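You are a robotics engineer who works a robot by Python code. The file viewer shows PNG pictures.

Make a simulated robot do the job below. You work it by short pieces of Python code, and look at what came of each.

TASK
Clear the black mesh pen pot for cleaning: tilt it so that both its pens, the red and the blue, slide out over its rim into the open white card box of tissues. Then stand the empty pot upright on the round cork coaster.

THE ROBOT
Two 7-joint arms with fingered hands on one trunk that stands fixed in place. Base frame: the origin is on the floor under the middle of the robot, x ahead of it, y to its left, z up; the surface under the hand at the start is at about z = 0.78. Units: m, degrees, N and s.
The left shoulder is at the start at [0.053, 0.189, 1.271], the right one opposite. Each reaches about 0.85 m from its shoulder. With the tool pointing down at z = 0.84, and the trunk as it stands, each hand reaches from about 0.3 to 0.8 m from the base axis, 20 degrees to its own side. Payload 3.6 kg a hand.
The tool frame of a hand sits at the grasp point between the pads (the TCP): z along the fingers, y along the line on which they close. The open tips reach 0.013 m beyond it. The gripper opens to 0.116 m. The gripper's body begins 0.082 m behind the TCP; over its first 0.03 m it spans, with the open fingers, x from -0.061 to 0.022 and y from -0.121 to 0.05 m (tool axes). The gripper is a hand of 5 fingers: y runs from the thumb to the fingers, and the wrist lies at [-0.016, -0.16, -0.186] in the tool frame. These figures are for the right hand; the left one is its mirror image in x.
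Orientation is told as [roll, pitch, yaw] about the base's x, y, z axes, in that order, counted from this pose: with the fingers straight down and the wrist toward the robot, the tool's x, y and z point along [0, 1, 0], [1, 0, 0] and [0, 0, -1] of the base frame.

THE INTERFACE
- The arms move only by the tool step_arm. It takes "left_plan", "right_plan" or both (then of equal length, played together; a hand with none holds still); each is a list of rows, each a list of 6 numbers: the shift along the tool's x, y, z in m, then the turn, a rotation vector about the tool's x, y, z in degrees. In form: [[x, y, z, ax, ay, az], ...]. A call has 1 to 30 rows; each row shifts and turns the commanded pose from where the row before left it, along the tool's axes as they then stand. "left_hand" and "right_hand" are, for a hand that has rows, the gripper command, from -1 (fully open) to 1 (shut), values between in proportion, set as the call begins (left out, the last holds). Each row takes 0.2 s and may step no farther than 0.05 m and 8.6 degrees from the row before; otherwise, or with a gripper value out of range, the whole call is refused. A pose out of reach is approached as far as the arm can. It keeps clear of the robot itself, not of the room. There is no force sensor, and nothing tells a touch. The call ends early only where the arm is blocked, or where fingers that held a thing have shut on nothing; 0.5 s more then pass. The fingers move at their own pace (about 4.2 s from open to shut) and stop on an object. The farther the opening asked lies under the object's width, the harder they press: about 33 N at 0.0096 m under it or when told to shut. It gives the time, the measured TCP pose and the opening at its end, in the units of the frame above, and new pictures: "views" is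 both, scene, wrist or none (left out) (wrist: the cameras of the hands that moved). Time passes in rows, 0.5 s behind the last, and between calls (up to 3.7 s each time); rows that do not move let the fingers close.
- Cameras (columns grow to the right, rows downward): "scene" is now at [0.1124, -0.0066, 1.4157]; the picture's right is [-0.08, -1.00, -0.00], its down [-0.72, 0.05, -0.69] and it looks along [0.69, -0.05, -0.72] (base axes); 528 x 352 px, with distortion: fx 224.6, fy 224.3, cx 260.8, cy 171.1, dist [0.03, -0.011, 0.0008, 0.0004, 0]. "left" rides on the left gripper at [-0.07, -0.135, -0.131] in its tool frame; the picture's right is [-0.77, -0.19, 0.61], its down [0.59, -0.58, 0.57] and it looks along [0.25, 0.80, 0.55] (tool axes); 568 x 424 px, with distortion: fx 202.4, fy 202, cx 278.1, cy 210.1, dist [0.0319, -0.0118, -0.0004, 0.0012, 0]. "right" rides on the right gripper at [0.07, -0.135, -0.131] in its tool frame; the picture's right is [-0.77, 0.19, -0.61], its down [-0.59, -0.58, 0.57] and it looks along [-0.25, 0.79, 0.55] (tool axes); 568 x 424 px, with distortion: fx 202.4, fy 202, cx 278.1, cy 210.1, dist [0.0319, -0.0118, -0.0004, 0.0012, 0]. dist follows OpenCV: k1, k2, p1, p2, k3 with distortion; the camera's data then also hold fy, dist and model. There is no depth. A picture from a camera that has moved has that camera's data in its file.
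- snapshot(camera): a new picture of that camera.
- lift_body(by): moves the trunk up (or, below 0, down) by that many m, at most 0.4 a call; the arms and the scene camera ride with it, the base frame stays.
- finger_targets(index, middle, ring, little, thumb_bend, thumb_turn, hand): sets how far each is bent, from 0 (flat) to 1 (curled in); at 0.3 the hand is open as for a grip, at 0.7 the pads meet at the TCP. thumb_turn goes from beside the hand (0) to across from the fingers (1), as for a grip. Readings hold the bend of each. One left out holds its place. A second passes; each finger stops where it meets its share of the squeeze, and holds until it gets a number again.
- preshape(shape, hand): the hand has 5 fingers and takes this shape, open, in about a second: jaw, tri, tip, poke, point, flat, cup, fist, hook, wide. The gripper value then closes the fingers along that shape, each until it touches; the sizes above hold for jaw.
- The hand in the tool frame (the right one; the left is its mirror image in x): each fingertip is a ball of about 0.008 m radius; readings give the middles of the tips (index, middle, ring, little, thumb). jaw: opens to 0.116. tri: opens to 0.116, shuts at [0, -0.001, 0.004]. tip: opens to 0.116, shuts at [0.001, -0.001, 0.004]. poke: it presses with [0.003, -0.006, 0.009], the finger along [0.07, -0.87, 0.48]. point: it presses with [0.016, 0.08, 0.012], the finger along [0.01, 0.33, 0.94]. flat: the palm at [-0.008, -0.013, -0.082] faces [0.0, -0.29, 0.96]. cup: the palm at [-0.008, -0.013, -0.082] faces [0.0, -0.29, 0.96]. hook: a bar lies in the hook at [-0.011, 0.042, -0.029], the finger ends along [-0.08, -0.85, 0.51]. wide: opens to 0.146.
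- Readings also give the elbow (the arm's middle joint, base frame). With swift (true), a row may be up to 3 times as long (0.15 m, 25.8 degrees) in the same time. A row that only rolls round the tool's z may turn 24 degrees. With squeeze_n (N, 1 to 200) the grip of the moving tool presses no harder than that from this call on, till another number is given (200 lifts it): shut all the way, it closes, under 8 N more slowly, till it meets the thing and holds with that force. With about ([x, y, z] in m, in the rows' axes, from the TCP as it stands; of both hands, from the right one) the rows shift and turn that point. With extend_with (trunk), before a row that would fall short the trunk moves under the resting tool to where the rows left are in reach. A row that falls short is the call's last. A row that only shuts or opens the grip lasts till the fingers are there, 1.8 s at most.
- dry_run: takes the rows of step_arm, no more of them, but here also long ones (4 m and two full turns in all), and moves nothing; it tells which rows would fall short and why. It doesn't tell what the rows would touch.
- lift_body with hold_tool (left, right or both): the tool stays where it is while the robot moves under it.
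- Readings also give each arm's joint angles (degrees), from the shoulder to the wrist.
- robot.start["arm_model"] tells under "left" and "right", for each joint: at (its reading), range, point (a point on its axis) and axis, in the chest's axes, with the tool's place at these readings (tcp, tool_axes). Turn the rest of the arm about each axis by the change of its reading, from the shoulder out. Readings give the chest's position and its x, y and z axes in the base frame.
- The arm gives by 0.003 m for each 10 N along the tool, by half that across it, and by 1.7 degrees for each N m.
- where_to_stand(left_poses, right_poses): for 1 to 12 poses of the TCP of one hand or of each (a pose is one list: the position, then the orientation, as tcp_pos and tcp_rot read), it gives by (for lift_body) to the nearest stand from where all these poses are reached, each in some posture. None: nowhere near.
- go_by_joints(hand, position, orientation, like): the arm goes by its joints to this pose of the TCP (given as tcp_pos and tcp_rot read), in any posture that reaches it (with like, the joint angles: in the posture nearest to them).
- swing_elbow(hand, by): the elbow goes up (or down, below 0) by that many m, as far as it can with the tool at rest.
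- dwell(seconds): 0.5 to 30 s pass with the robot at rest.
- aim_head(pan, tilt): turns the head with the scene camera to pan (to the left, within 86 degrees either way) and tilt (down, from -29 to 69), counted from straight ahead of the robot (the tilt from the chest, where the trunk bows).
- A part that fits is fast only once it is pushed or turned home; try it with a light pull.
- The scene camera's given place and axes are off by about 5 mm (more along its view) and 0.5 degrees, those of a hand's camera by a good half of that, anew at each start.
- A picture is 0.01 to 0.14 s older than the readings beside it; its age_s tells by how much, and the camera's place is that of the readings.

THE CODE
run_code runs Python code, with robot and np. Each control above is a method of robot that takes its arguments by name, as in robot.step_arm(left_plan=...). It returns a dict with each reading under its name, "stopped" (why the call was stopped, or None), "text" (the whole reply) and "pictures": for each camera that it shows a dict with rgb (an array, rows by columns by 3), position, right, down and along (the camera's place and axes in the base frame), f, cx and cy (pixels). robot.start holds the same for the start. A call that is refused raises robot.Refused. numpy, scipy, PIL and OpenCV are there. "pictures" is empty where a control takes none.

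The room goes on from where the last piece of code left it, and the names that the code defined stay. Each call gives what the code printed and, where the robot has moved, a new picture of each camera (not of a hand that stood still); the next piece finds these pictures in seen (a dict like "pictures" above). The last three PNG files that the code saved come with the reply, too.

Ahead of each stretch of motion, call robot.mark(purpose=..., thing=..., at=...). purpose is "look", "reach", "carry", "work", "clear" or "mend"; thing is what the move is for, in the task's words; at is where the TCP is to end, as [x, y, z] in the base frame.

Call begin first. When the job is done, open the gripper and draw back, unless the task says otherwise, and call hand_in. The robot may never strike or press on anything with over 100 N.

Request:
begin()

```text
The code runs in /workdir/runs/start0.
time: 0.0
left_tcp_pos: [0.5971, 0.0406, 1.1612]
left_tcp_rot: [0.0, 0.0, 0.0]
left_finger_gap: 0.116
left_shape: jaw
left_bend: [0.3, 0.3, 0.3, 0.3, 0.3, 0.98]
left_fingertips: [[-0.0093, 0.0661, 0.004], [0.0098, 0.0658, 0.0046], [0.0283, 0.0665, -0.0003], [0.0435, 0.0653, -0.0203], [0.0005, -0.0668, 0.0038]]
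left_joint angles: [63.2, 23.2, -23.8, 104.6, 20.8, -107.0, 43.5]
left_elbow: [0.3368, 0.2451, 1.1521]
right_tcp_pos: [0.4358, -0.4105, 1.154]
right_tcp_rot: [0.0, 0.0, -0.1]
right_finger_gap: 0.1159
right_shape: jaw
right_bend: [0.3, 0.3, 0.3, 0.3, 0.3, 0.98]
right_fingertips: [[0.0085, 0.0666, 0.005], [-0.0102, 0.0656, 0.0045], [-0.0275, 0.066, 0.0], [-0.0437, 0.0665, -0.0198], [0.0003, -0.0678, 0.0036]]
right_joint angles: [-13.1, 80.2, 37.5, 120.7, 75.2, -68.9, 22.9]
right_elbow: [0.0232, -0.5042, 1.2247]
trunk travel left (down, up): [-0.455, 0.308]
chest position: [0.0139, 0.0006, 1.2619]
chest axes: [[0.9988, -0.0002, -0.0488], [0.0002, 1.0, 0.0003], [0.0488, -0.0003, 0.9988]]
head pan, tilt: [-4.3, 46.4]
at 0 s; pictures: scene, right, left
```

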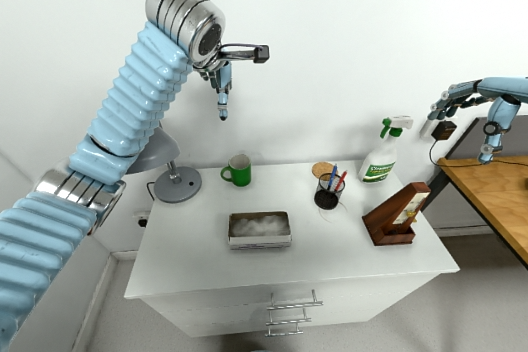

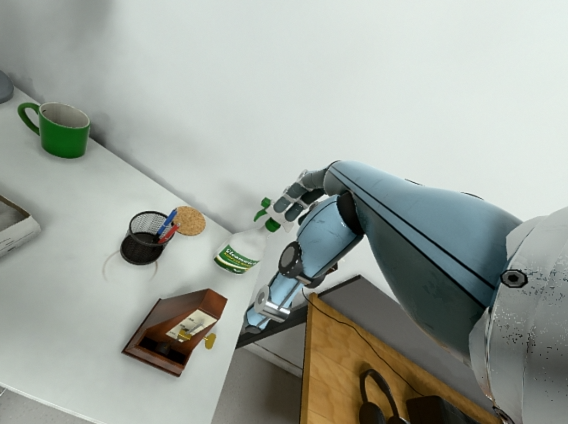

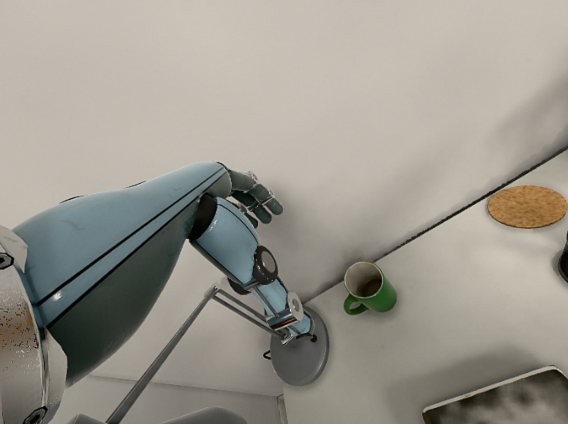

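```python
import numpy as np, cv2, json
from PIL import Image
S=robot.start
print(S.keys())
for k,p in S['pictures'].items():
    print(k,{a:(b if a!='rgb' else b.shape) for a,b in p.items()})
print(S['arm_model'])
def crop(p,x0,y0,x1,y1,s,name):
    im=Image.fromarray(p['rgb'][y0:y1,x0:x1].astype(np.uint8)).resize(((x1-x0)*s,(y1-y0)*s),Image.BICUBIC); im.save(name)
P0=S['pictures']
crop(P0['scene'],200,100,460,290,5,'a.png')
crop(P0['right'],90,170,290,390,5,'b.png')
crop(P0['left'],330,150,568,424,4,'c.png')
```

```text
dict_keys(['stopped', 'text', 'time', 'left_tcp_pos', 'left_tcp_rot', 'left_finger_gap', 'left_shape', 'left_bend', 'left_fingertips', 'left_joint angles', 'left_elbow', 'right_tcp_pos', 'right_tcp_rot', 'right_finger_gap', 'right_shape', 'right_bend', 'right_fingertips', 'right_joint angles', 'right_elbow', 'trunk travel left (down, up)', 'chest position', 'chest axes', 'head pan, tilt', 'pictures', 'arm_model'])
scene {'position': array([ 0.1124, -0.0066,  1.4157]), 'right': array([-7.510e-02, -9.972e-01, -3.000e-04]), 'down': array([-0.7222,  0.0546, -0.6895]), 'along': array([ 0.6876, -0.0516, -0.7243]), 'f': 224.6, 'cx': 260.8, 'cy': 171.1, 'fy': 224.3, 'dist': array([ 0.03  , -0.011 ,  0.0008,  0.0004,  0.    ]), 'model': 'radial', 'age_s': 0.044, 'rgb': (352, 528, 3)}
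right {'position': array([ 0.3018, -0.341 ,  1.2841]), 'right': array([ 0.1852, -0.7697,  0.6109]), 'down': array([-0.5784, -0.5879, -0.5655]), 'along': array([ 0.7944, -0.2487, -0.5541]), 'f': 202.4, 'cx': 278.1, 'cy': 210.1, 'fy': 202.0, 'dist': array([ 0.0319, -0.0118, -0.0004,  0.0012,  0.    ]), 'model': 'radial', 'age_s': 0.026, 'rgb': (424, 568, 3)}
left {'position': array([ 0.4618, -0.0308,  1.2919]), 'right': array([-0.1873, -0.7691, -0.6111]), 'down': array([-0.5778,  0.5893, -0.5646]), 'along': array([ 0.7944,  0.2474, -0.5548]), 'f': 202.4, 'cx': 278.1, 'cy': 210.1, 'fy': 202.0, 'dist': array([ 0.0319, -0.0118, -0.0004,  0.0012,  0.    ]), 'model': 'radial', 'age_s': 0.036, 'rgb': (424, 568, 3)}
{'left': {'at': [63.19, 23.22, -23.81, 104.56, 20.79, -107.01, 43.48], 'range': [[-66.0, 170.0], [-23.0, 147.0], [-147.0, 147.0], [2.0, 144.0], [-164.0, 164.0], [-115.0, 115.0], [-172.0, 172.0]], 'point': [[0.0196, 0.125, 0.0001], [0.0376, 0.1897, 0.0106], [0.1207, 0.2115, -0.0266], [0.3277, 0.2443, -0.0946], [0.3756, 0.1858, -0.0345], [0.4173, 0.057, 0.107], [0.4599, 0.057, 0.0722]], 'axis': [[0.0001, -0.9554, -0.2952], [0.4509, -0.2635, 0.8528], [-0.8876, -0.2329, 0.3973], [-0.0961, -0.7501, -0.6543], [-0.2128, 0.6576, -0.7227], [-0.435, -0.726, -0.5326], [-0.7744, -0.0001, 0.6327]], 'slides': [False, False, False, False, False, False, False], 'tcp': [0.5862, 0.0408, -0.0714], 'tool_axes': [[-0.0005, 1.0, -0.0004], [0.9988, 0.0005, 0.048], [0.048, -0.0004, -0.9988]]}, 'right': {'at': [-13.1, 80.18, 37.49, 120.71, 75.17, -68.87, 22.9], 'range': [[-66.0, 170.0], [-23.0, 147.0], [-147.0, 147.0], [2.0, 144.0], [-164.0, 164.0], [-115.0, 115.0], [-172.0, 172.0]], 'point': [[0.0196, -0.1242, 0.0001], [0.0151, -0.1921, 0.0007], [0.0055, -0.284, -0.0142], [0.0091, -0.5031, -0.0369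], [0.0957, -0.4967, 0.0057], [0.2567, -0.4256, 0.0914], [0.2994, -0.4256, 0.0567]], 'axis': [[-0.0001, -0.9553, 0.2958], [-0.974, 0.0671, 0.2162], [-0.1029, -0.9819, -0.159], [-0.4329, -0.0998, 0.8959], [0.8225, 0.363, 0.4378], [0.2458, -0.9211, 0.3019], [0.7749, -0.0004, -0.6321]], 'slides': [False, False, False, False, False, False, False], 'tcp': [0.4258, -0.4095, -0.0869], 'tool_axes': [[0.0002, 1.0, -0.0003], [0.9988, -0.0002, 0.0488], [0.0488, -0.0003, -0.9988]]}}
at 0 s; pictures: a.png, b.png, c.png
```

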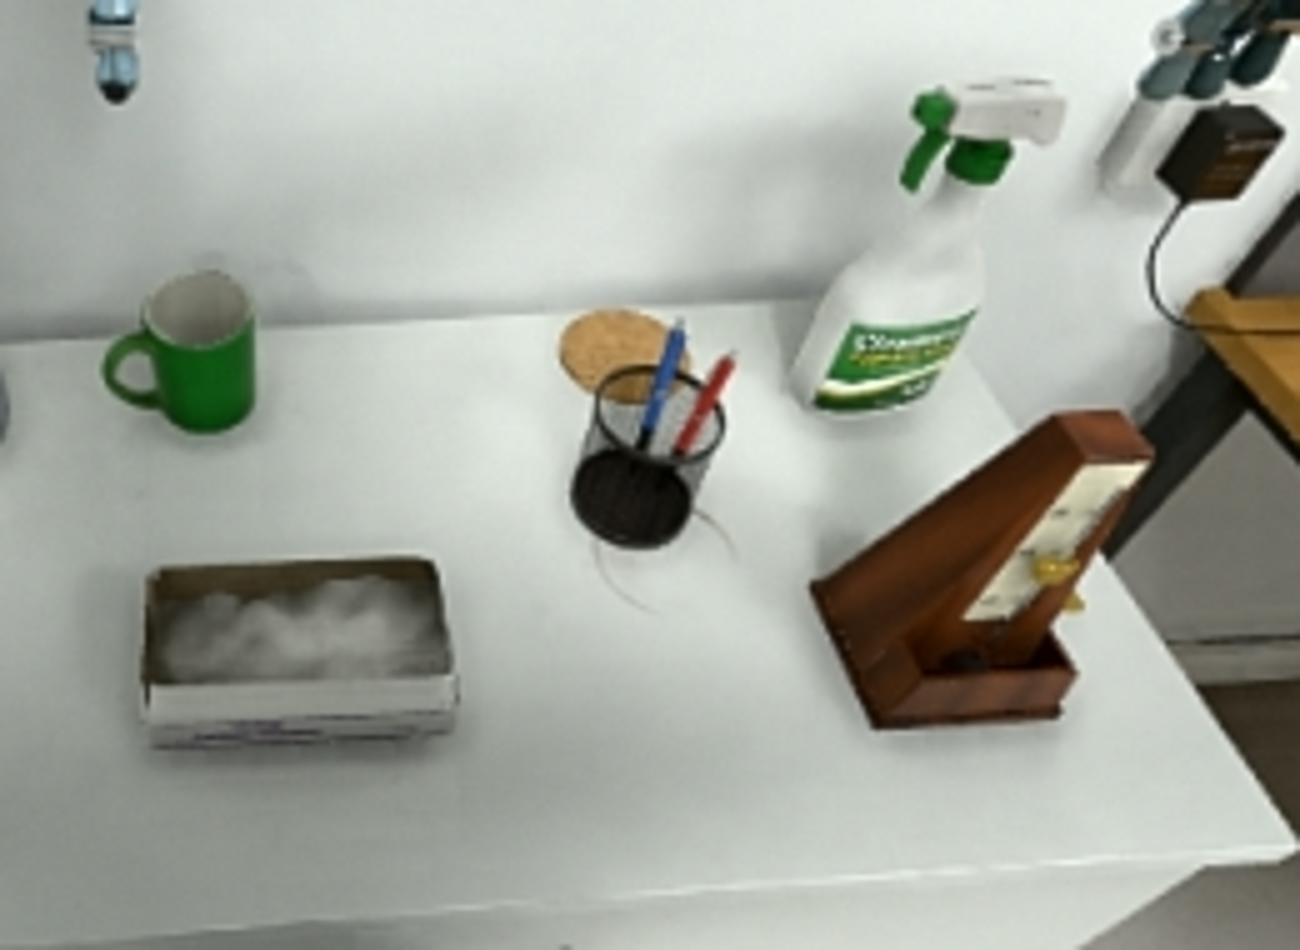

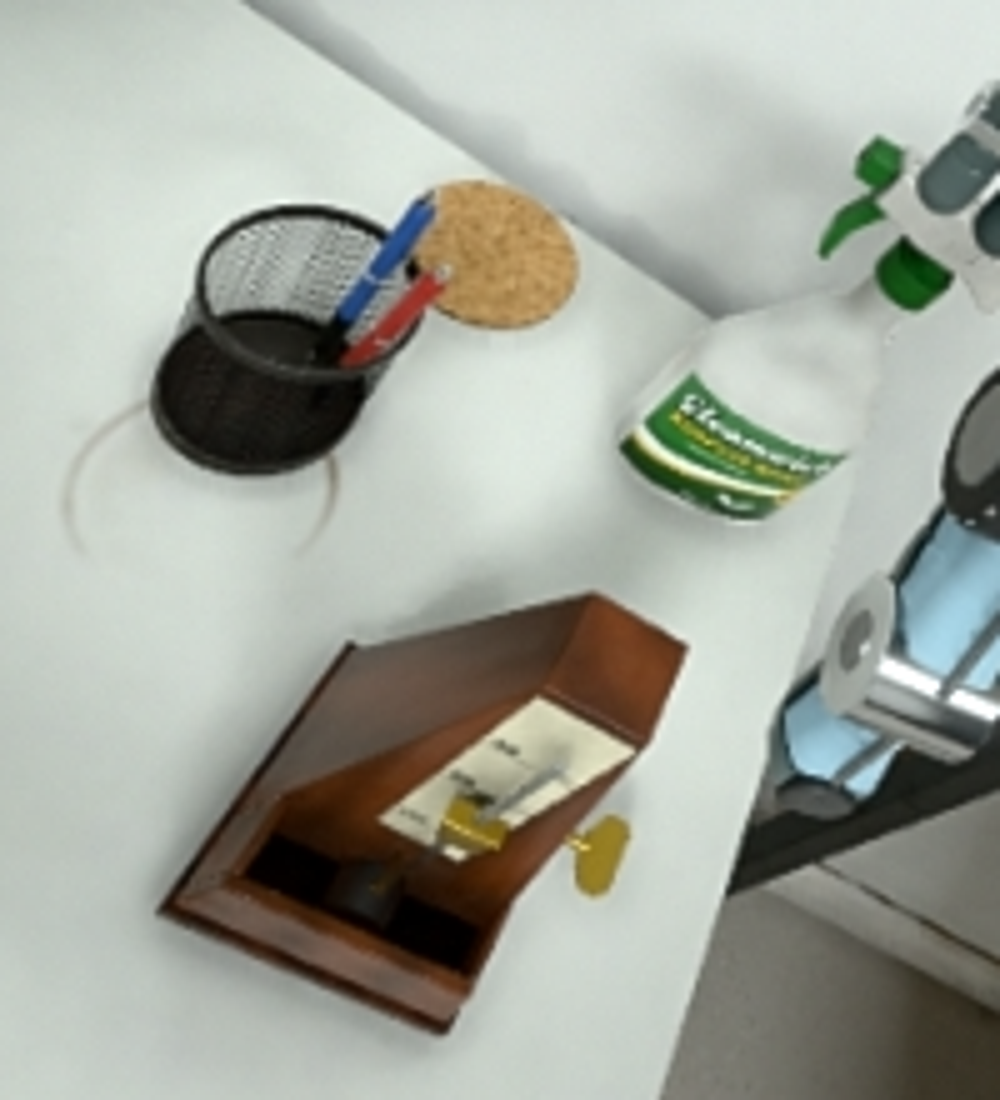

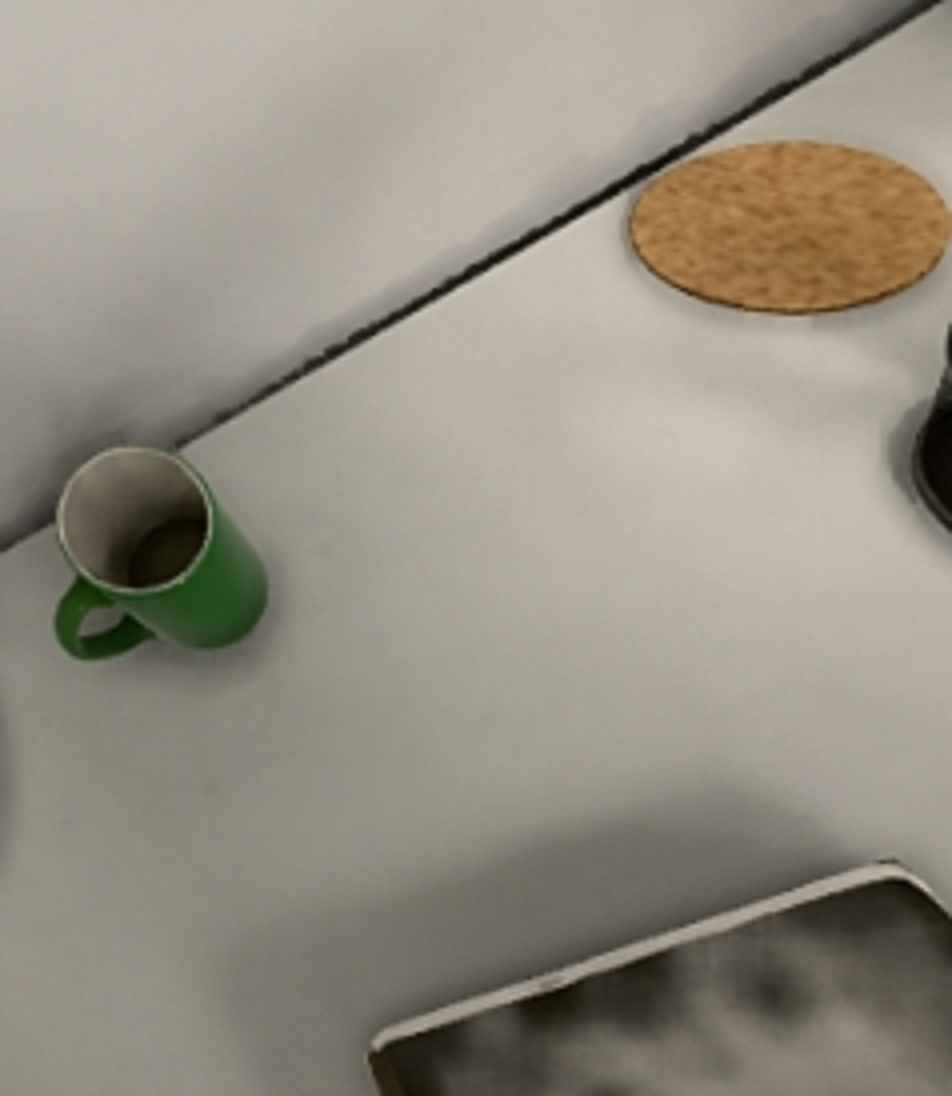

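```python
from scipy.optimize import least_squares
from scipy.spatial.transform import Rotation as Rot
def Kd(p): return np.array([[p['f'],0,p['cx']],[0,p['fy'],p['cy']],[0,0,1.]]),np.array(p['dist'],float)
def Rc(p): return np.array([p['right'],p['down'],p['along']]).T
def ray(p,u,v):
    K,d=Kd(p); q=cv2.undistortPoints(np.array([[[u,v]]],float),K,d)[0,0]
    r=Rc(p)@np.array([q[0],q[1],1]); return np.array(p['position']),r/np.linalg.norm(r)
def proj(p,X):
    X=np.atleast_2d(X); K,d=Kd(p); c=(X-np.array(p['position']))@Rc(p)
    return cv2.projectPoints(c.reshape(-1,1,3),np.zeros(3),np.zeros(3),K,d)[0].reshape(-1,2)
def onz(p,u,v,z):
    o,r=ray(p,u,v); return o+r*(z-o[2])/r[2]
def tri(*obs):
    A=np.zeros((3,3));b=np.zeros(3);rs=[]
    for p,u,v in obs:
        o,r=ray(p,u,v); M=np.eye(3)-np.outer(r,r);A+=M;b+=M@o;rs.append((o,M))
    X=np.linalg.solve(A,b); return X.round(4),[round(float(np.linalg.norm(M@(X-o))),4) for o,M in rs]
sc,rc,lc=P0['scene'],P0['right'],P0['left']
def a(x,y): return (sc,200+(x+.5)/5-.5,100+(y+.5)/5-.5)
def b(x,y): return (rc,90+(x+.5)/5-.5,170+(y+.5)/5-.5)
def c(x,y): return (lc,330+(x+.5)/4-.5,150+(y+.5)/4-.5)
print('coaster',tri(a(624,355),b(492,253),c(790,226)))
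print('blue top',tri(a(680,320),b(432,194)))
print('red top',tri(a(733,353),b(446,270)))
print('pot rim c',tri(a(660,413),b(310,291)))
print('pot base c',tri(a(631,497),b(258,392)))
print('metro corner front left',tri(a(873,727),b(160,912)))
print('metro corner back left',tri(a(810,586),b(352,643)))
print('metro corner front right',tri(a(1060,716),b(447,1036)))
print('metro top',tri(a(1057,413),b(592,593)),tri(a(1120,411),b(688,645)),tri(a(1152,455),b(645,745)))
print('box far left',tri(a(155,570),c(372,1045)),'far right',tri(a(433,558),c(895,865)))
print('mug rim',tri(a(199,310),c(135,518)))
print('spray nozzle',tri(a(932,110),b(878,163)))
crop(P0['right'],0,160,100,280,8,'a.png')
crop(P0['scene'],215,195,305,260,12,'b.png')
crop(P0['scene'],295,150,365,225,14,'c.png')
```

```text
coaster (array([ 0.6958, -0.3017,  0.7858]), [0.0042, 0.0048, 0.0039])
blue top (array([ 0.603 , -0.2803,  0.9167]), [0.0015, 0.0015])
red top (array([ 0.5753, -0.3051,  0.9146]), [0.0023, 0.0023])
pot rim c (array([ 0.5652, -0.2668,  0.871 ]), [0.0011, 0.0011])
pot base c (array([ 0.5658, -0.2672,  0.7807]), [0.0012, 0.0012])
metro corner front left (array([ 0.3934, -0.3662,  0.7738]), [0.0005, 0.0005])
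metro corner back left (array([ 0.4942, -0.3677,  0.7715]), [0.0027, 0.0027])
metro corner front right (array([ 0.393 , -0.4798,  0.7737]), [0.0008, 0.0008])
metro top (array([ 0.4525, -0.4041,  0.9902]), [0.0014, 0.0014]) (array([ 0.4548, -0.4388,  0.9866]), [0.0018, 0.0018]) (array([ 0.4259, -0.4384,  0.9861]), [0.0007, 0.0007])
box far left (array([0.4923, 0.055 , 0.8367]), [0.0011, 0.0011]) far right (array([ 0.4874, -0.1133,  0.8385]), [0.0015, 0.0015])
mug rim (array([0.6817, 0.0241, 0.8696]), [0.0016, 0.0016])
spray nozzle (array([ 0.6525, -0.4182,  1.033 ]), [0.002, 0.002])
at 0 s; pictures: a.png, b.png, c.png
```

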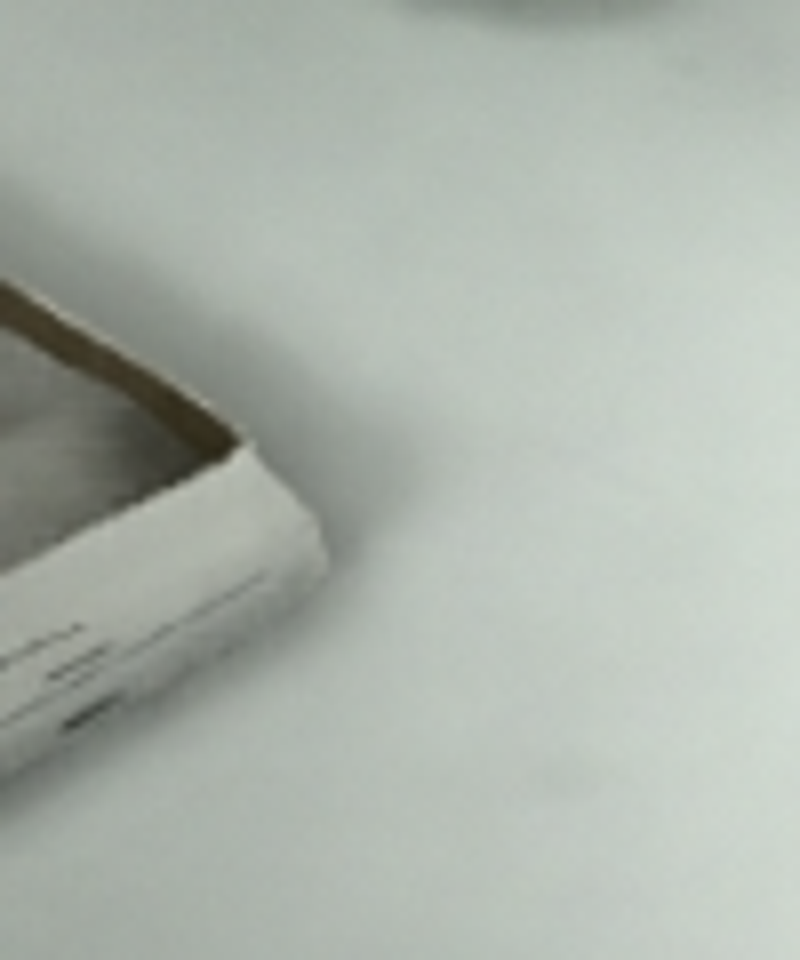

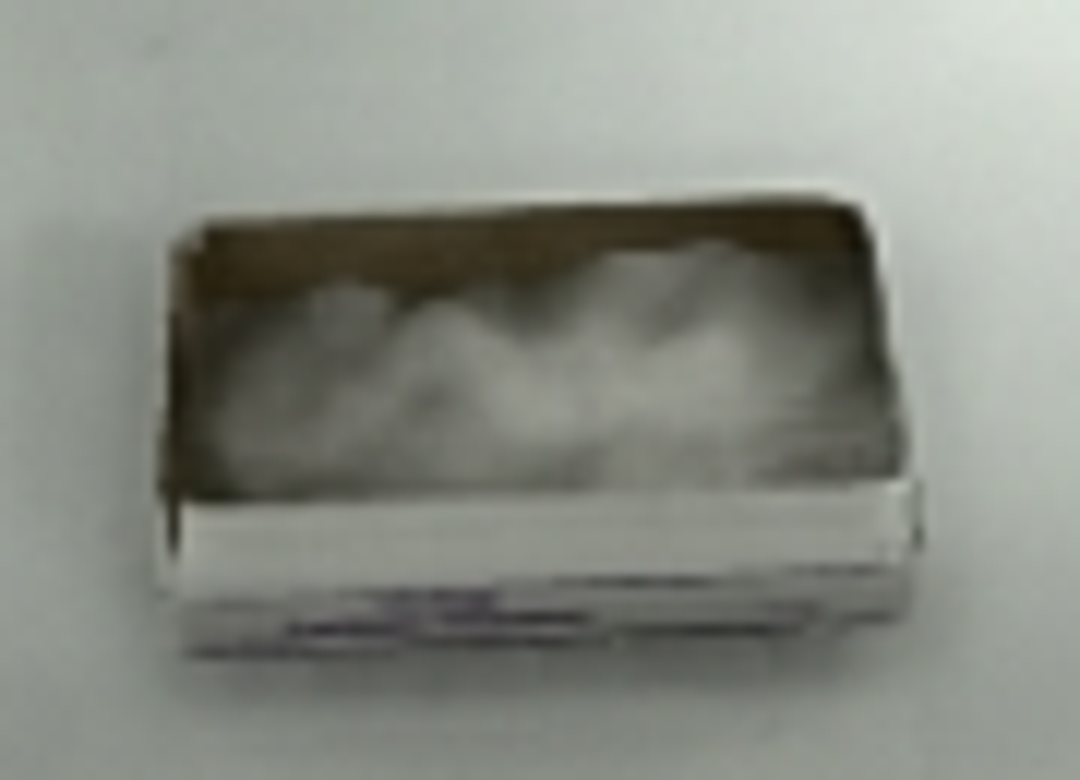

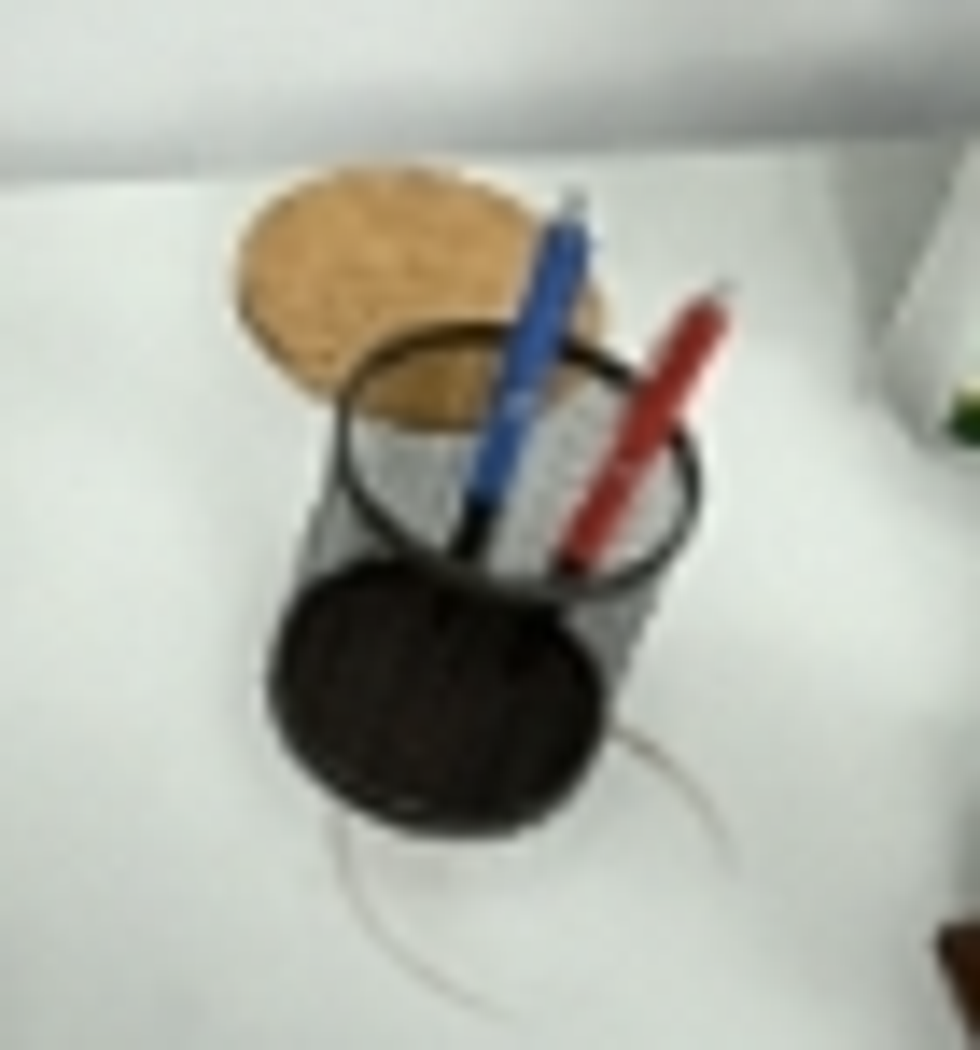

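```python
def cb(x,y): return (sc,215+(x+.5)/12-.5,195+(y+.5)/12-.5)
def cc(x,y): return (sc,295+(x+.5)/14-.5,150+(y+.5)/14-.5)
def ca(x,y): return (rc,0+(x+.5)/8-.5,160+(y+.5)/8-.5)
print('box far right',tri(cb(865,200),c(895,865),ca(245,440)))
for n,q in dict(FL=(180,235),FR=(862,200),NR=(905,480),NL=(180,505),NR2=(920,555),NL2=(165,600)).items(): print(n,onz(*cb(*q),0.838).round(3))
for n,q in dict(NLb=(185,660),NRb=(905,620)).items(): print(n,onz(*cb(*q),0.777).round(3))
print('box FR bottom',onz(*ca(328,570),0.777))
# pot circles
def circ(C,r,n=120):
    t=np.linspace(0,2*np.pi,n); return np.c_[C[0]+r*np.cos(t),C[1]+r*np.sin(t),np.full(n,C[2])]
def fitc(obs,x0,fixz=None):
    def f(x):
        z=x[2] if fixz is None else fixz
        return [np.linalg.norm(onz(p,u,v,z)[:2]-x[:2])-x[3] for p,u,v in obs]
    r=least_squares(f,x0); return r.x.round(4),np.round(r.fun,4)
rim=[cc(*q) for q in [(343,420),(380,355),(470,328),(590,355),(680,440),(695,500),(650,570),(540,595),(440,560),(365,490)]]+[b(*q) for q in [(200,280),(225,232),(300,210),(370,228),(420,300),(390,355),(320,373),(250,358),(210,320)]]
print('rim',fitc(rim,[.565,-.267,.87,.04]))
base=[cc(*q) for q in [(268,680),(300,760),(380,820),(460,838),(550,810),(603,730)]]+[b(*q) for q in [(150,400),(175,445),(240,474),(310,462),(350,425)]]
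print('base',fitc(base,[.565,-.267,.78,.04]))
co=[cc(*q) for q in [(238,275),(280,195),(390,163),(500,190),(600,320),(300,375)]]+[b(*q) for q in [(480,180),(545,200),(578,262),(555,310),(500,328),(445,308)]]
co2=[c(*q) for q in [(630,222),(690,160),(790,140),(900,168),(948,228),(900,288),(790,312),(680,285)]]
print('coaster',fitc(co,[.69,-.3,.78,.05]),fitc(co+co2,[.69,-.3,.78,.05]),fitc(co[6:]+co2,[.69,-.3,.78,.05]))
for sub in (co[:6],co[6:],co2): print(fitc(sub,[.69,-.3,.78,.05],0.783)[0])
for q in [(0,348),(400,322),(800,298),(1297,848),(0,945),(1105,560)]: print('table',onz(*a(*q),0.777).round(3))
for q in [(0,552),(500,268),(930,5)]: print('tableL',onz(*c(*q),0.777).round(3))
for q in [(795,385),(860,425),(930,400)]: print('spray',onz(*a(*q),0.777).round(3))
for q in [(620,440),(680,505),(750,528),(800,495)]: print('sprayR',onz(*b(*q),0.777).round(3))
print('trigger',tri(a(910,188),b(825,255)))
print('blue mid',tri(cc(482,505),b(342,320)),'red mid',tri(cc(575,565),b(348,362)))
```

```text
box far right (array([ 0.4889, -0.1141,  0.8393]), [0.0022, 0.0017, 0.0033])
FL [0.49  0.059 0.838]
FR [ 0.487 -0.112  0.838]
NR [ 0.411 -0.11   0.838]
NL [0.417 0.058 0.838]
NR2 [ 0.392 -0.111  0.838]
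NL2 [0.394 0.06  0.838]
NLb [0.408 0.062 0.777]
NRb [ 0.405 -0.115  0.777]
box FR bottom [ 0.5030203  -0.11760843  0.777     ]
rim (array([ 0.5689, -0.2676,  0.8679,  0.0395]), array([-0.0012, -0.0011, -0.0014, -0.0014, -0.0007,  0.001 ,  0.0024,
        0.0031,  0.0006, -0.0014, -0.0008,  0.0015,  0.0021,  0.002 ,
        0.0008, -0.0001, -0.0023, -0.0016, -0.0016]))
base (array([ 0.5691, -0.2679,  0.7727,  0.0401]), array([-0.0005,  0.0003,  0.0016,  0.0021,  0.0008,  0.0024, -0.    ,
       -0.0026, -0.0025, -0.0014, -0.0002]))
coaster (array([ 0.7128, -0.3033,  0.7724,  0.0506]), array([-0.0016, -0.0037, -0.0026, -0.0017,  0.0009,  0.002 ,  0.0021,
        0.0058,  0.0004, -0.0013,  0.0007, -0.001 ])) (array([ 0.6985, -0.3001,  0.7864,  0.0502]), array([ 0.0012, -0.0013, -0.0023, -0.0038, -0.0032,  0.0032,  0.0009,
        0.0081,  0.0047,  0.0014,  0.    , -0.0047, -0.0034, -0.0027,
       -0.0003, -0.0006,  0.0017,  0.002 ,  0.0014, -0.0023])) (array([ 0.6969, -0.3003,  0.7904,  0.0502]), array([-0.0008,  0.0061,  0.0035,  0.0014,  0.0008, -0.0035, -0.0022,
       -0.0037, -0.0026, -0.0032,  0.    ,  0.0018,  0.0027, -0.0004]))
[ 0.6998 -0.299   0.7801  0.0496]
[ 0.7062 -0.3031  0.7792  0.0509]
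[ 0.6977 -0.303   0.78    0.0498]
table [0.747 0.188 0.777]
table [ 0.753 -0.131  0.777]
table [ 0.756 -0.462  0.777]
table [ 0.309 -0.565  0.777]
table [0.309 0.139 0.777]
table [ 0.494 -0.566  0.777]
tableL [0.755 0.124 0.777]
tableL [ 0.751 -0.215  0.777]
tableL [ 0.756 -0.439  0.777]
spray [ 0.662 -0.422  0.777]
spray [ 0.62  -0.454  0.777]
spray [ 0.64  -0.516  0.777]
sprayR [ 0.647 -0.423  0.777]
sprayR [ 0.632 -0.471  0.777]
sprayR [ 0.643 -0.515  0.777]
sprayR [ 0.681 -0.537  0.777]
trigger (array([ 0.6569, -0.4321,  0.9698]), [0.0011, 0.0011])
blue mid (array([ 0.5922, -0.2769,  0.8215]), [0.0015, 0.0015]) red mid (array([ 0.5721, -0.2924,  0.8244]), [0.0034, 0.0034])
at 0 s; pictures: none, as the robot has not moved
```

```python
from scipy.spatial.transform import Slerp
from scipy.spatial import ConvexHull
R0=np.array([[0,1,0],[1,0,0],[0,0,-1.]]).T
def rpy2R(r): return Rot.from_euler('xyz',r,degrees=True).as_matrix()@R0
def R2rpy(R): return Rot.from_matrix(R@R0.T).as_euler('xyz',degrees=True)
def Rg(psi,phi):
    s,f=np.radians([psi,phi]); z=np.array([np.cos(f)*np.cos(s),np.cos(f)*np.sin(s),-np.sin(f)]); y=np.array([np.sin(s),-np.cos(s),0]); return np.c_[np.cross(y,z),y,z]
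def Rx(d): return Rot.from_euler('x',d,degrees=True).as_matrix()
def Rz(d): return Rot.from_euler('z',d,degrees=True).as_matrix()
def rows_of(start,poses):
    p,R=start; out=[]
    for q,Q in poses:
        out.append([*map(float,R.T@(q-p)),*map(float,Rot.from_matrix(R.T@Q).as_rotvec(degrees=True))]); p,R=q,Q
    return out
def seg(a,b,r0,r1,n=5): return [(*(np.array(a)*(1-t)+np.array(b)*t),r0*(1-t)+r1*t) for t in np.linspace(0,1,n)]
def handmodel(gap=0.116):
    d=(0.116-gap)/2; H={}
    f=[]
    for x,dz in [(0.009,0),(-0.01,0),(-0.028,-0.004),(-0.048,-0.02)]:
        ch=[(x,0.03,-0.082),(x,0.07-d*.5,-0.052+dz*.5),(x,0.075-d*.8,-0.02+dz),(x,0.066-d,0.005+dz)]
        f+=seg(ch[0],ch[1],.013,.011)+seg(ch[1],ch[2],.011,.01)+seg(ch[2],ch[3],.01,.008)
    H['fing']=np.array(f)
    H['thumb']=np.array(seg((0,-.05,-.085),(0,-.075+d*.5,-.05),.02,.015)+seg((0,-.075+d*.5,-.05),(0,-.075+d*.8,-.02),.015,.012)+seg((0,-.075+d*.8,-.02),(0,-.067+d,.004),.012,.008))
    H['palm']=np.array(sum([seg((x,.02,-.085),(x,-.06,-.108),.017,.024) for x in (-.042,-.018,.004)],[]))
    H['wrist']=np.array(seg((-.016,-.085,-.118),(-.016,-.16,-.186),.04,.055))
    H['cam']=np.array([(.07,-.135,-.131,.028)])
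    return H
def hull(pts):
    E=ConvexHull(np.array(pts)).equations; return lambda X:(X@E[:,:3].T+E[:,3]).max(1)
def boxd(lo,hi):
    lo,hi=np.array(lo),np.array(hi)
    def f(X):
        q=np.maximum(lo-X,X-hi); return np.linalg.norm(np.maximum(q,0),axis=1)+np.minimum(q.max(1),0)
    return f
def cyl(c,r,z0,z1):
    def f(X):
        q=np.c_[np.linalg.norm(X[:,:2]-np.array(c),axis=1)-r,np.maximum(z0-X[:,2],X[:,2]-z1)]; return np.linalg.norm(np.maximum(q,0),axis=1)+np.minimum(q.max(1),0)
    return f
ZT=0.777
OB=dict(table=boxd((.305,-.57,0),(.76,.5,ZT)),wall=boxd((.757,-2,0),(1,2,3)),
 metro=hull([(x,y,ZT) for x in(.39,.496) for y in(-.365,-.482)]+[(x,y,.992) for x in(.423,.457) for y in(-.402,-.44)]),
 spray=boxd((.62,-.54,ZT),(.71,-.412,1.05)),box=boxd((.395,-.118,ZT),(.502,.063,.84)),mug=cyl((.682,.024),.045,ZT,.872))
POT=dict(pot=cyl((.568,-.267),.041,ZT,.871),blue=cyl((.602,-.28),.007,.86,.92),red=cyl((.575,-.304),.007,.86,.92))
def clear(poses,obs,gap=0.116,extra=None):
    H=handmodel(gap)
    if extra is not None: H.update(extra)
    res={}
    for i,(p,R) in enumerate(poses):
        for hn,h in H.items():
            X=h[:,:3]@R.T+p
            for on,o in obs.items():
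                d=float((o(X)-h[:,3]).min())
                if on not in res or d<res[on][0]: res[on]=(round(d,3),hn,i)
    return res
cur=(np.array(S['right_tcp_pos']),rpy2R(S['right_tcp_rot']))
# overlay
def overlay(p,box,s,pts,name,sph=None):
    x0,y0,x1,y1=box
    im=np.array(Image.fromarray(p['rgb'][y0:y1,x0:x1].astype(np.uint8)).resize(((x1-x0)*s,(y1-y0)*s),Image.BICUBIC)).copy()
    for X,col in pts:
        for u,v in proj(p,X):
            if abs(u)<5000 and abs(v)<5000: cv2.circle(im,(int(round((u-x0+.5)*s-.5)),int(round((v-y0+.5)*s-.5))),2,col,-1)
    Image.fromarray(im).save(name)
H=handmodel(); allh=np.vstack(list(H.values()))
overlay(sc,(408,50,528,180),8,[(allh[:,:3]@cur[1].T+cur[0],(255,0,0))],'a.png')
overlay(rc,(220,130,568,424),3,[(np.vstack([H['fing'],H['thumb'],H['palm']])[:,:3]@cur[1].T+cur[0],(255,0,0))],'b.png')
for psi in (25,30,35,40):
    R=Rg(psi,15); d=np.array([np.cos(np.radians(psi)),np.sin(np.radians(psi)),0])
    g=np.array([.568,-.267,.843])+0.004*d
    print(psi,clear([(g,R)],{**OB,**POT}))
R=Rg(32,15); g=np.array([.571,-.265,.843])
print(robot.dry_run(right_plan=rows_of(cur,[(g+[-.04,0,.09],R),(g,R),(g+[-.02,.02,.07],R),(np.array([.45,-.08,.90]),Rx(-80)@Rg(65,15)),(np.array([.45,-.05,.90]),Rx(-135)@Rg(65,15)),(np.array([.45,-.13,.92]),Rx(-135)@Rg(65,15)),(np.array([.56,-.24,.90]),Rg(25,15)),(np.array([.705,-.30,.85]),Rg(18,15))]))['text'])
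```

```text
25 {'table': (0.016, 'fing', 0), 'wall': (0.143, 'fing', 0), 'metro': (0.017, 'fing', 0), 'spray': (0.068, 'fing', 0), 'box': (0.05, 'wrist', 0), 'mug': (0.211, 'thumb', 0), 'pot': (0.017, 'fing', 0), 'blue': (0.029, 'fing', 0), 'red': (0.02, 'fing', 0)}
30 {'table': (0.016, 'fing', 0), 'wall': (0.138, 'fing', 0), 'metro': (0.016, 'fing', 0), 'spray': (0.067, 'fing', 0), 'box': (0.068, 'wrist', 0), 'mug': (0.216, 'thumb', 0), 'pot': (0.017, 'fing', 0), 'blue': (0.026, 'fing', 0), 'red': (0.021, 'fing', 0)}
35 {'table': (0.016, 'fing', 0), 'wall': (0.134, 'fing', 0), 'metro': (0.017, 'fing', 0), 'spray': (0.064, 'fing', 0), 'box': (0.085, 'thumb', 0), 'mug': (0.221, 'thumb', 0), 'pot': (0.017, 'fing', 0), 'blue': (0.024, 'fing', 0), 'red': (0.023, 'fing', 0)}
40 {'table': (0.016, 'fing', 0), 'wall': (0.13, 'fing', 0), 'metro': (0.016, 'palm', 0), 'spray': (0.06, 'fing', 0), 'box': (0.089, 'thumb', 0), 'mug': (0.226, 'thumb', 0), 'pot': (0.017, 'fing', 0), 'blue': (0.021, 'fing', 0), 'red': (0.023, 'fing', 0)}
right hand would fall short: row 2, 8 (row 2: the arm would meet the robot's body; short by 0.023 m and 0.0 degrees; another posture of the arm reaches the last pose; with extend_with the robot looks for a place from which the rows are in reach)
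right fingertips at the last pose, as now bent (base frame): [[0.732, -0.359, 0.858], [0.728, -0.361, 0.839], [0.719, -0.364, 0.823], [0.696, -0.371, 0.813], [0.688, -0.234, 0.849]]
at 0 s; pictures: scene, a.png, b.png
```

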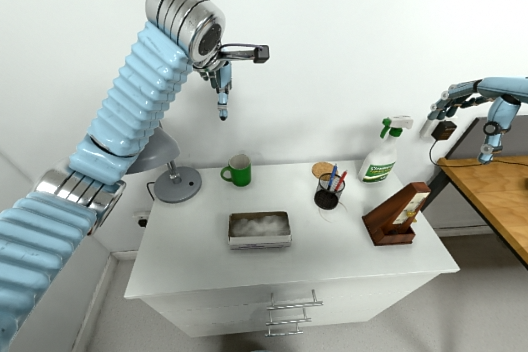

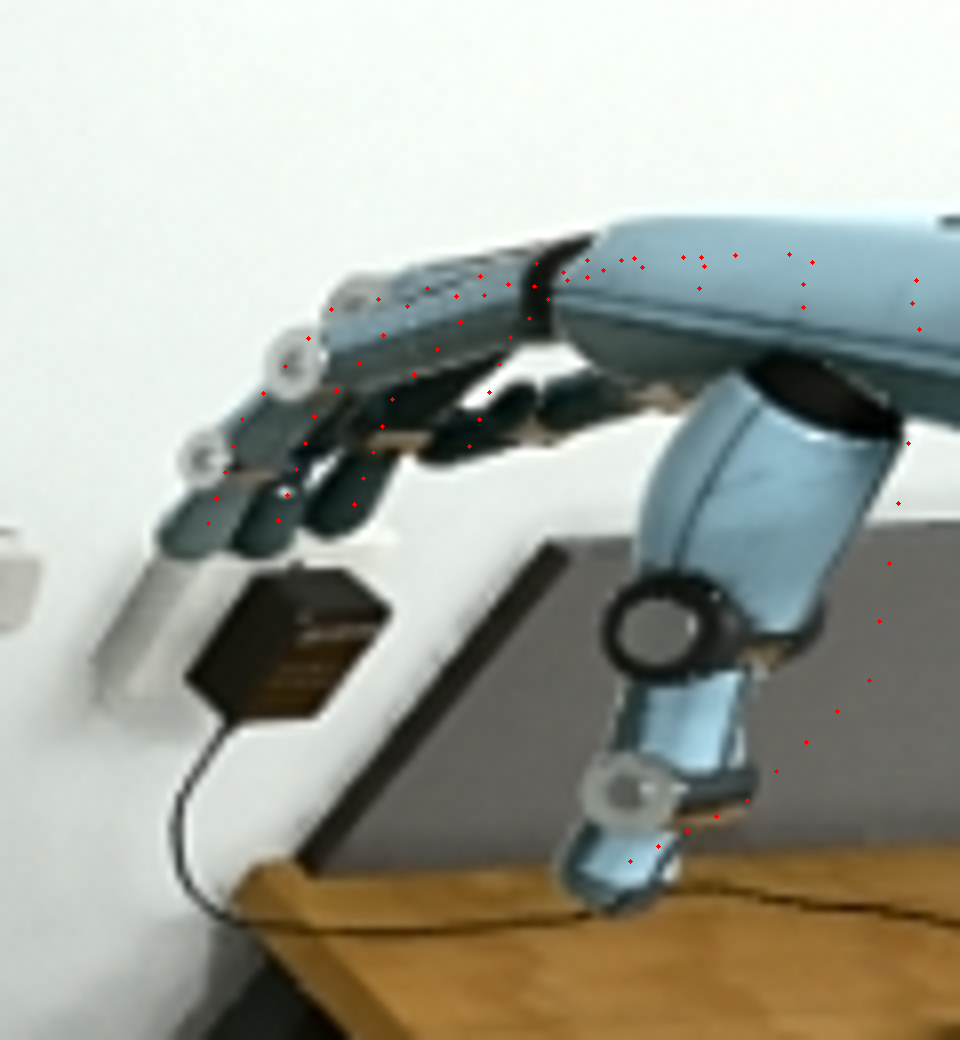

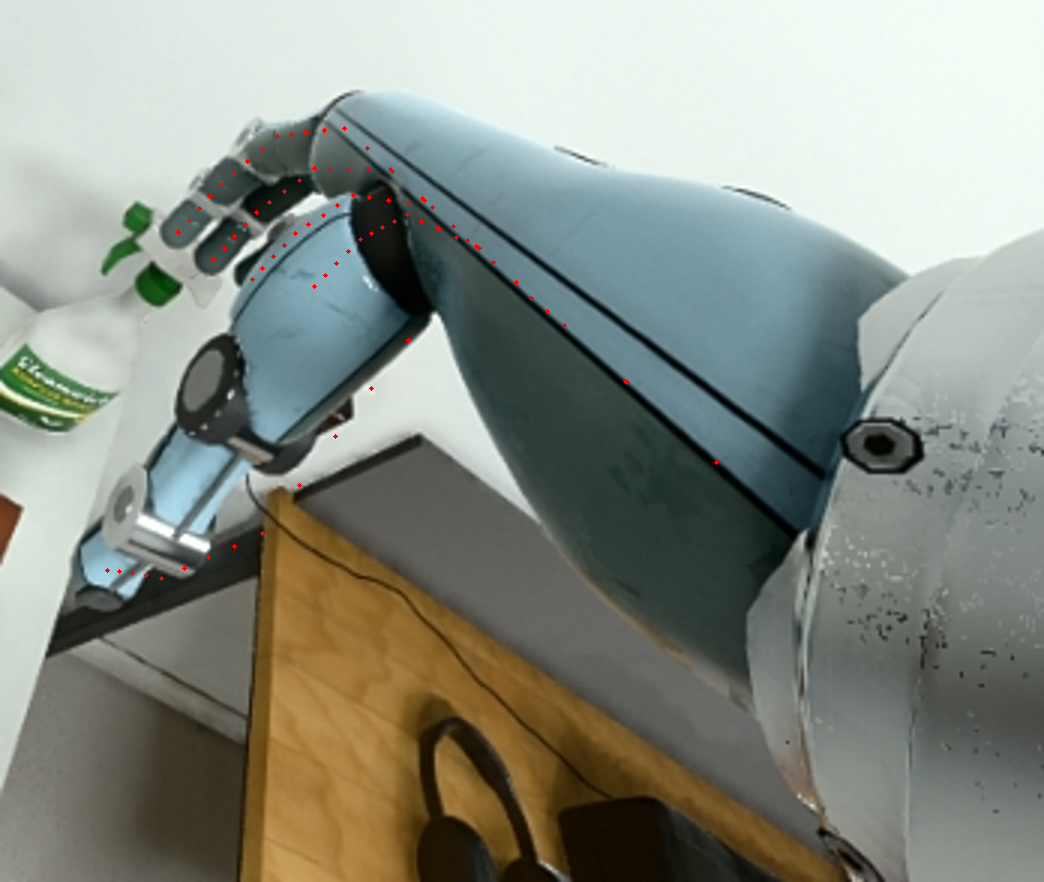

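```python
def ha(x,y): return (sc,408+(x+.5)/8-.5,50+(y+.5)/8-.5)
def hb(x,y): return (rc,220+(x+.5)/3-.5,130+(y+.5)/3-.5)
for n,q,w in [('thumb mcp side',(655,632),(202,385)),('thumb ip side',(628,792),(124,505)),('thumb tip',(612,885),(97,585)),('thumb base',(820,395),(385,250)),('index tip',(188,532),(178,232)),('idx pip',(295,360),(243,148)),('idx dip',(202,458),(203,182))]:
    X,e=tri(ha(*q),hb(*w)); print(n,(cur[1].T@(X-cur[0])).round(3),e)
AM=S['arm_model']['right']
def fk(q,chp=None,chR=None):
    chp=np.array(S['chest position']) if chp is None else chp; chR=np.array(S['chest axes']).T if chR is None else chR
    R=np.eye(3);t=np.zeros(3);pts=[]
    for i in range(7):
        pt=np.array(AM['point'][i]);ax=np.array(AM['axis'][i]); pts.append(R@pt+t)
        Ri=Rot.from_rotvec(ax/np.linalg.norm(ax)*np.radians(q[i]-AM['at'][i])).as_matrix()
        t=t+R@(pt-Ri@pt);R=R@Ri
    p=R@np.array(AM['tcp'])+t;Rt=R@np.array(AM['tool_axes']).T
    return chR@p+chp,chR@Rt,np.array(pts)@chR.T+chp
print(fk(S['right_joint angles']))
def P6(p,R): return [*map(float,p),*map(float,R2rpy(R))]
for phi in (15,20,25,30):
    ps=[(g,Rg(32,phi)),(np.array([.45,-.08,.90]),Rx(-80)@Rg(65,phi)),(np.array([.45,-.05,.90]),Rx(-135)@Rg(65,phi)),(np.array([.705,-.30,.85]),Rg(20,phi))]
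    print(phi,robot.where_to_stand(right_poses=[P6(*x) for x in ps])['text'])
    print(robot.dry_run(right_plan=rows_of(cur,[(g+[-.04,0,.09],ps[0][1]),ps[0],(g+[-.02,.02,.07],ps[0][1]),ps[1],ps[2],(np.array([.56,-.24,.90]),Rg(25,phi)),ps[3]]))['text'])
crop(sc,90,110,230,230,8,'a.png')
crop(lc,60,260,350,424,4,'b.png')
```

```text
thumb mcp side [ 0.014 -0.047 -0.042] [0.0008, 0.0008]
thumb ip side [ 0.008 -0.061 -0.012] [0.0008, 0.0008]
thumb tip [-0.002 -0.067  0.012] [0.0005, 0.0005]
thumb base [ 0.011 -0.039 -0.09 ] [0.0008, 0.0008]
index tip [0.007 0.073 0.011] [0.0011, 0.0011]
idx pip [ 0.016  0.064 -0.043] [0.0001, 0.0001]
idx dip [ 0.015  0.074 -0.013] [0.0028, 0.0028]
(array([ 0.434784  , -0.40896631,  1.15423607]), array([[ 4.23274640e-04,  9.99982677e-01, -5.41868943e-04],
       [ 1.00000003e+00, -4.52555623e-04,  7.69921903e-06],
       [ 8.18207706e-06, -5.41876695e-04, -9.99982823e-01]]), array([[ 0.03345652, -0.12360395,  1.26100614],
       [ 0.02897762, -0.19150323,  1.26180465],
       [ 0.01865175, -0.28340264,  1.24739455],
       [ 0.0211135 , -0.50250451,  1.22455857],
       [ 0.10968535, -0.49613199,  1.26289302],
       [ 0.2746851 , -0.42508318,  1.34065584],
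       [ 0.31562059, -0.42508222,  1.30389154]]))
15 by: -0.1
right hand would fall short: row 2, 7 (row 2: the arm would meet the robot's body; short by 0.023 m and 0.0 degrees; another posture of the arm reaches the last pose; with extend_with the robot looks for a place from which the rows are in reach)
right fingertips at the last pose, as now bent (base frame): [[0.734, -0.358, 0.858], [0.73, -0.36, 0.839], [0.721, -0.363, 0.823], [0.699, -0.371, 0.813], [0.686, -0.235, 0.849]]
20 by: -0.1
every row is in reach
right fingertips at the last pose, as now bent (base frame): [[0.735, -0.358, 0.857], [0.729, -0.361, 0.839], [0.719, -0.364, 0.824], [0.696, -0.373, 0.816], [0.686, -0.235, 0.849]]
25 by: -0.1
every row is in reach
right fingertips at the last pose, as now bent (base frame): [[0.736, -0.358, 0.856], [0.728, -0.361, 0.839], [0.717, -0.365, 0.825], [0.693, -0.374, 0.819], [0.685, -0.235, 0.849]]
30 by: -0.1
every row is in reach
right fingertips at the last pose, as now bent (base frame): [[0.736, -0.358, 0.855], [0.727, -0.361, 0.839], [0.714, -0.366, 0.826], [0.691, -0.375, 0.822], [0.685, -0.235, 0.848]]
at 0 s; pictures: scene, a.png, b.png
```

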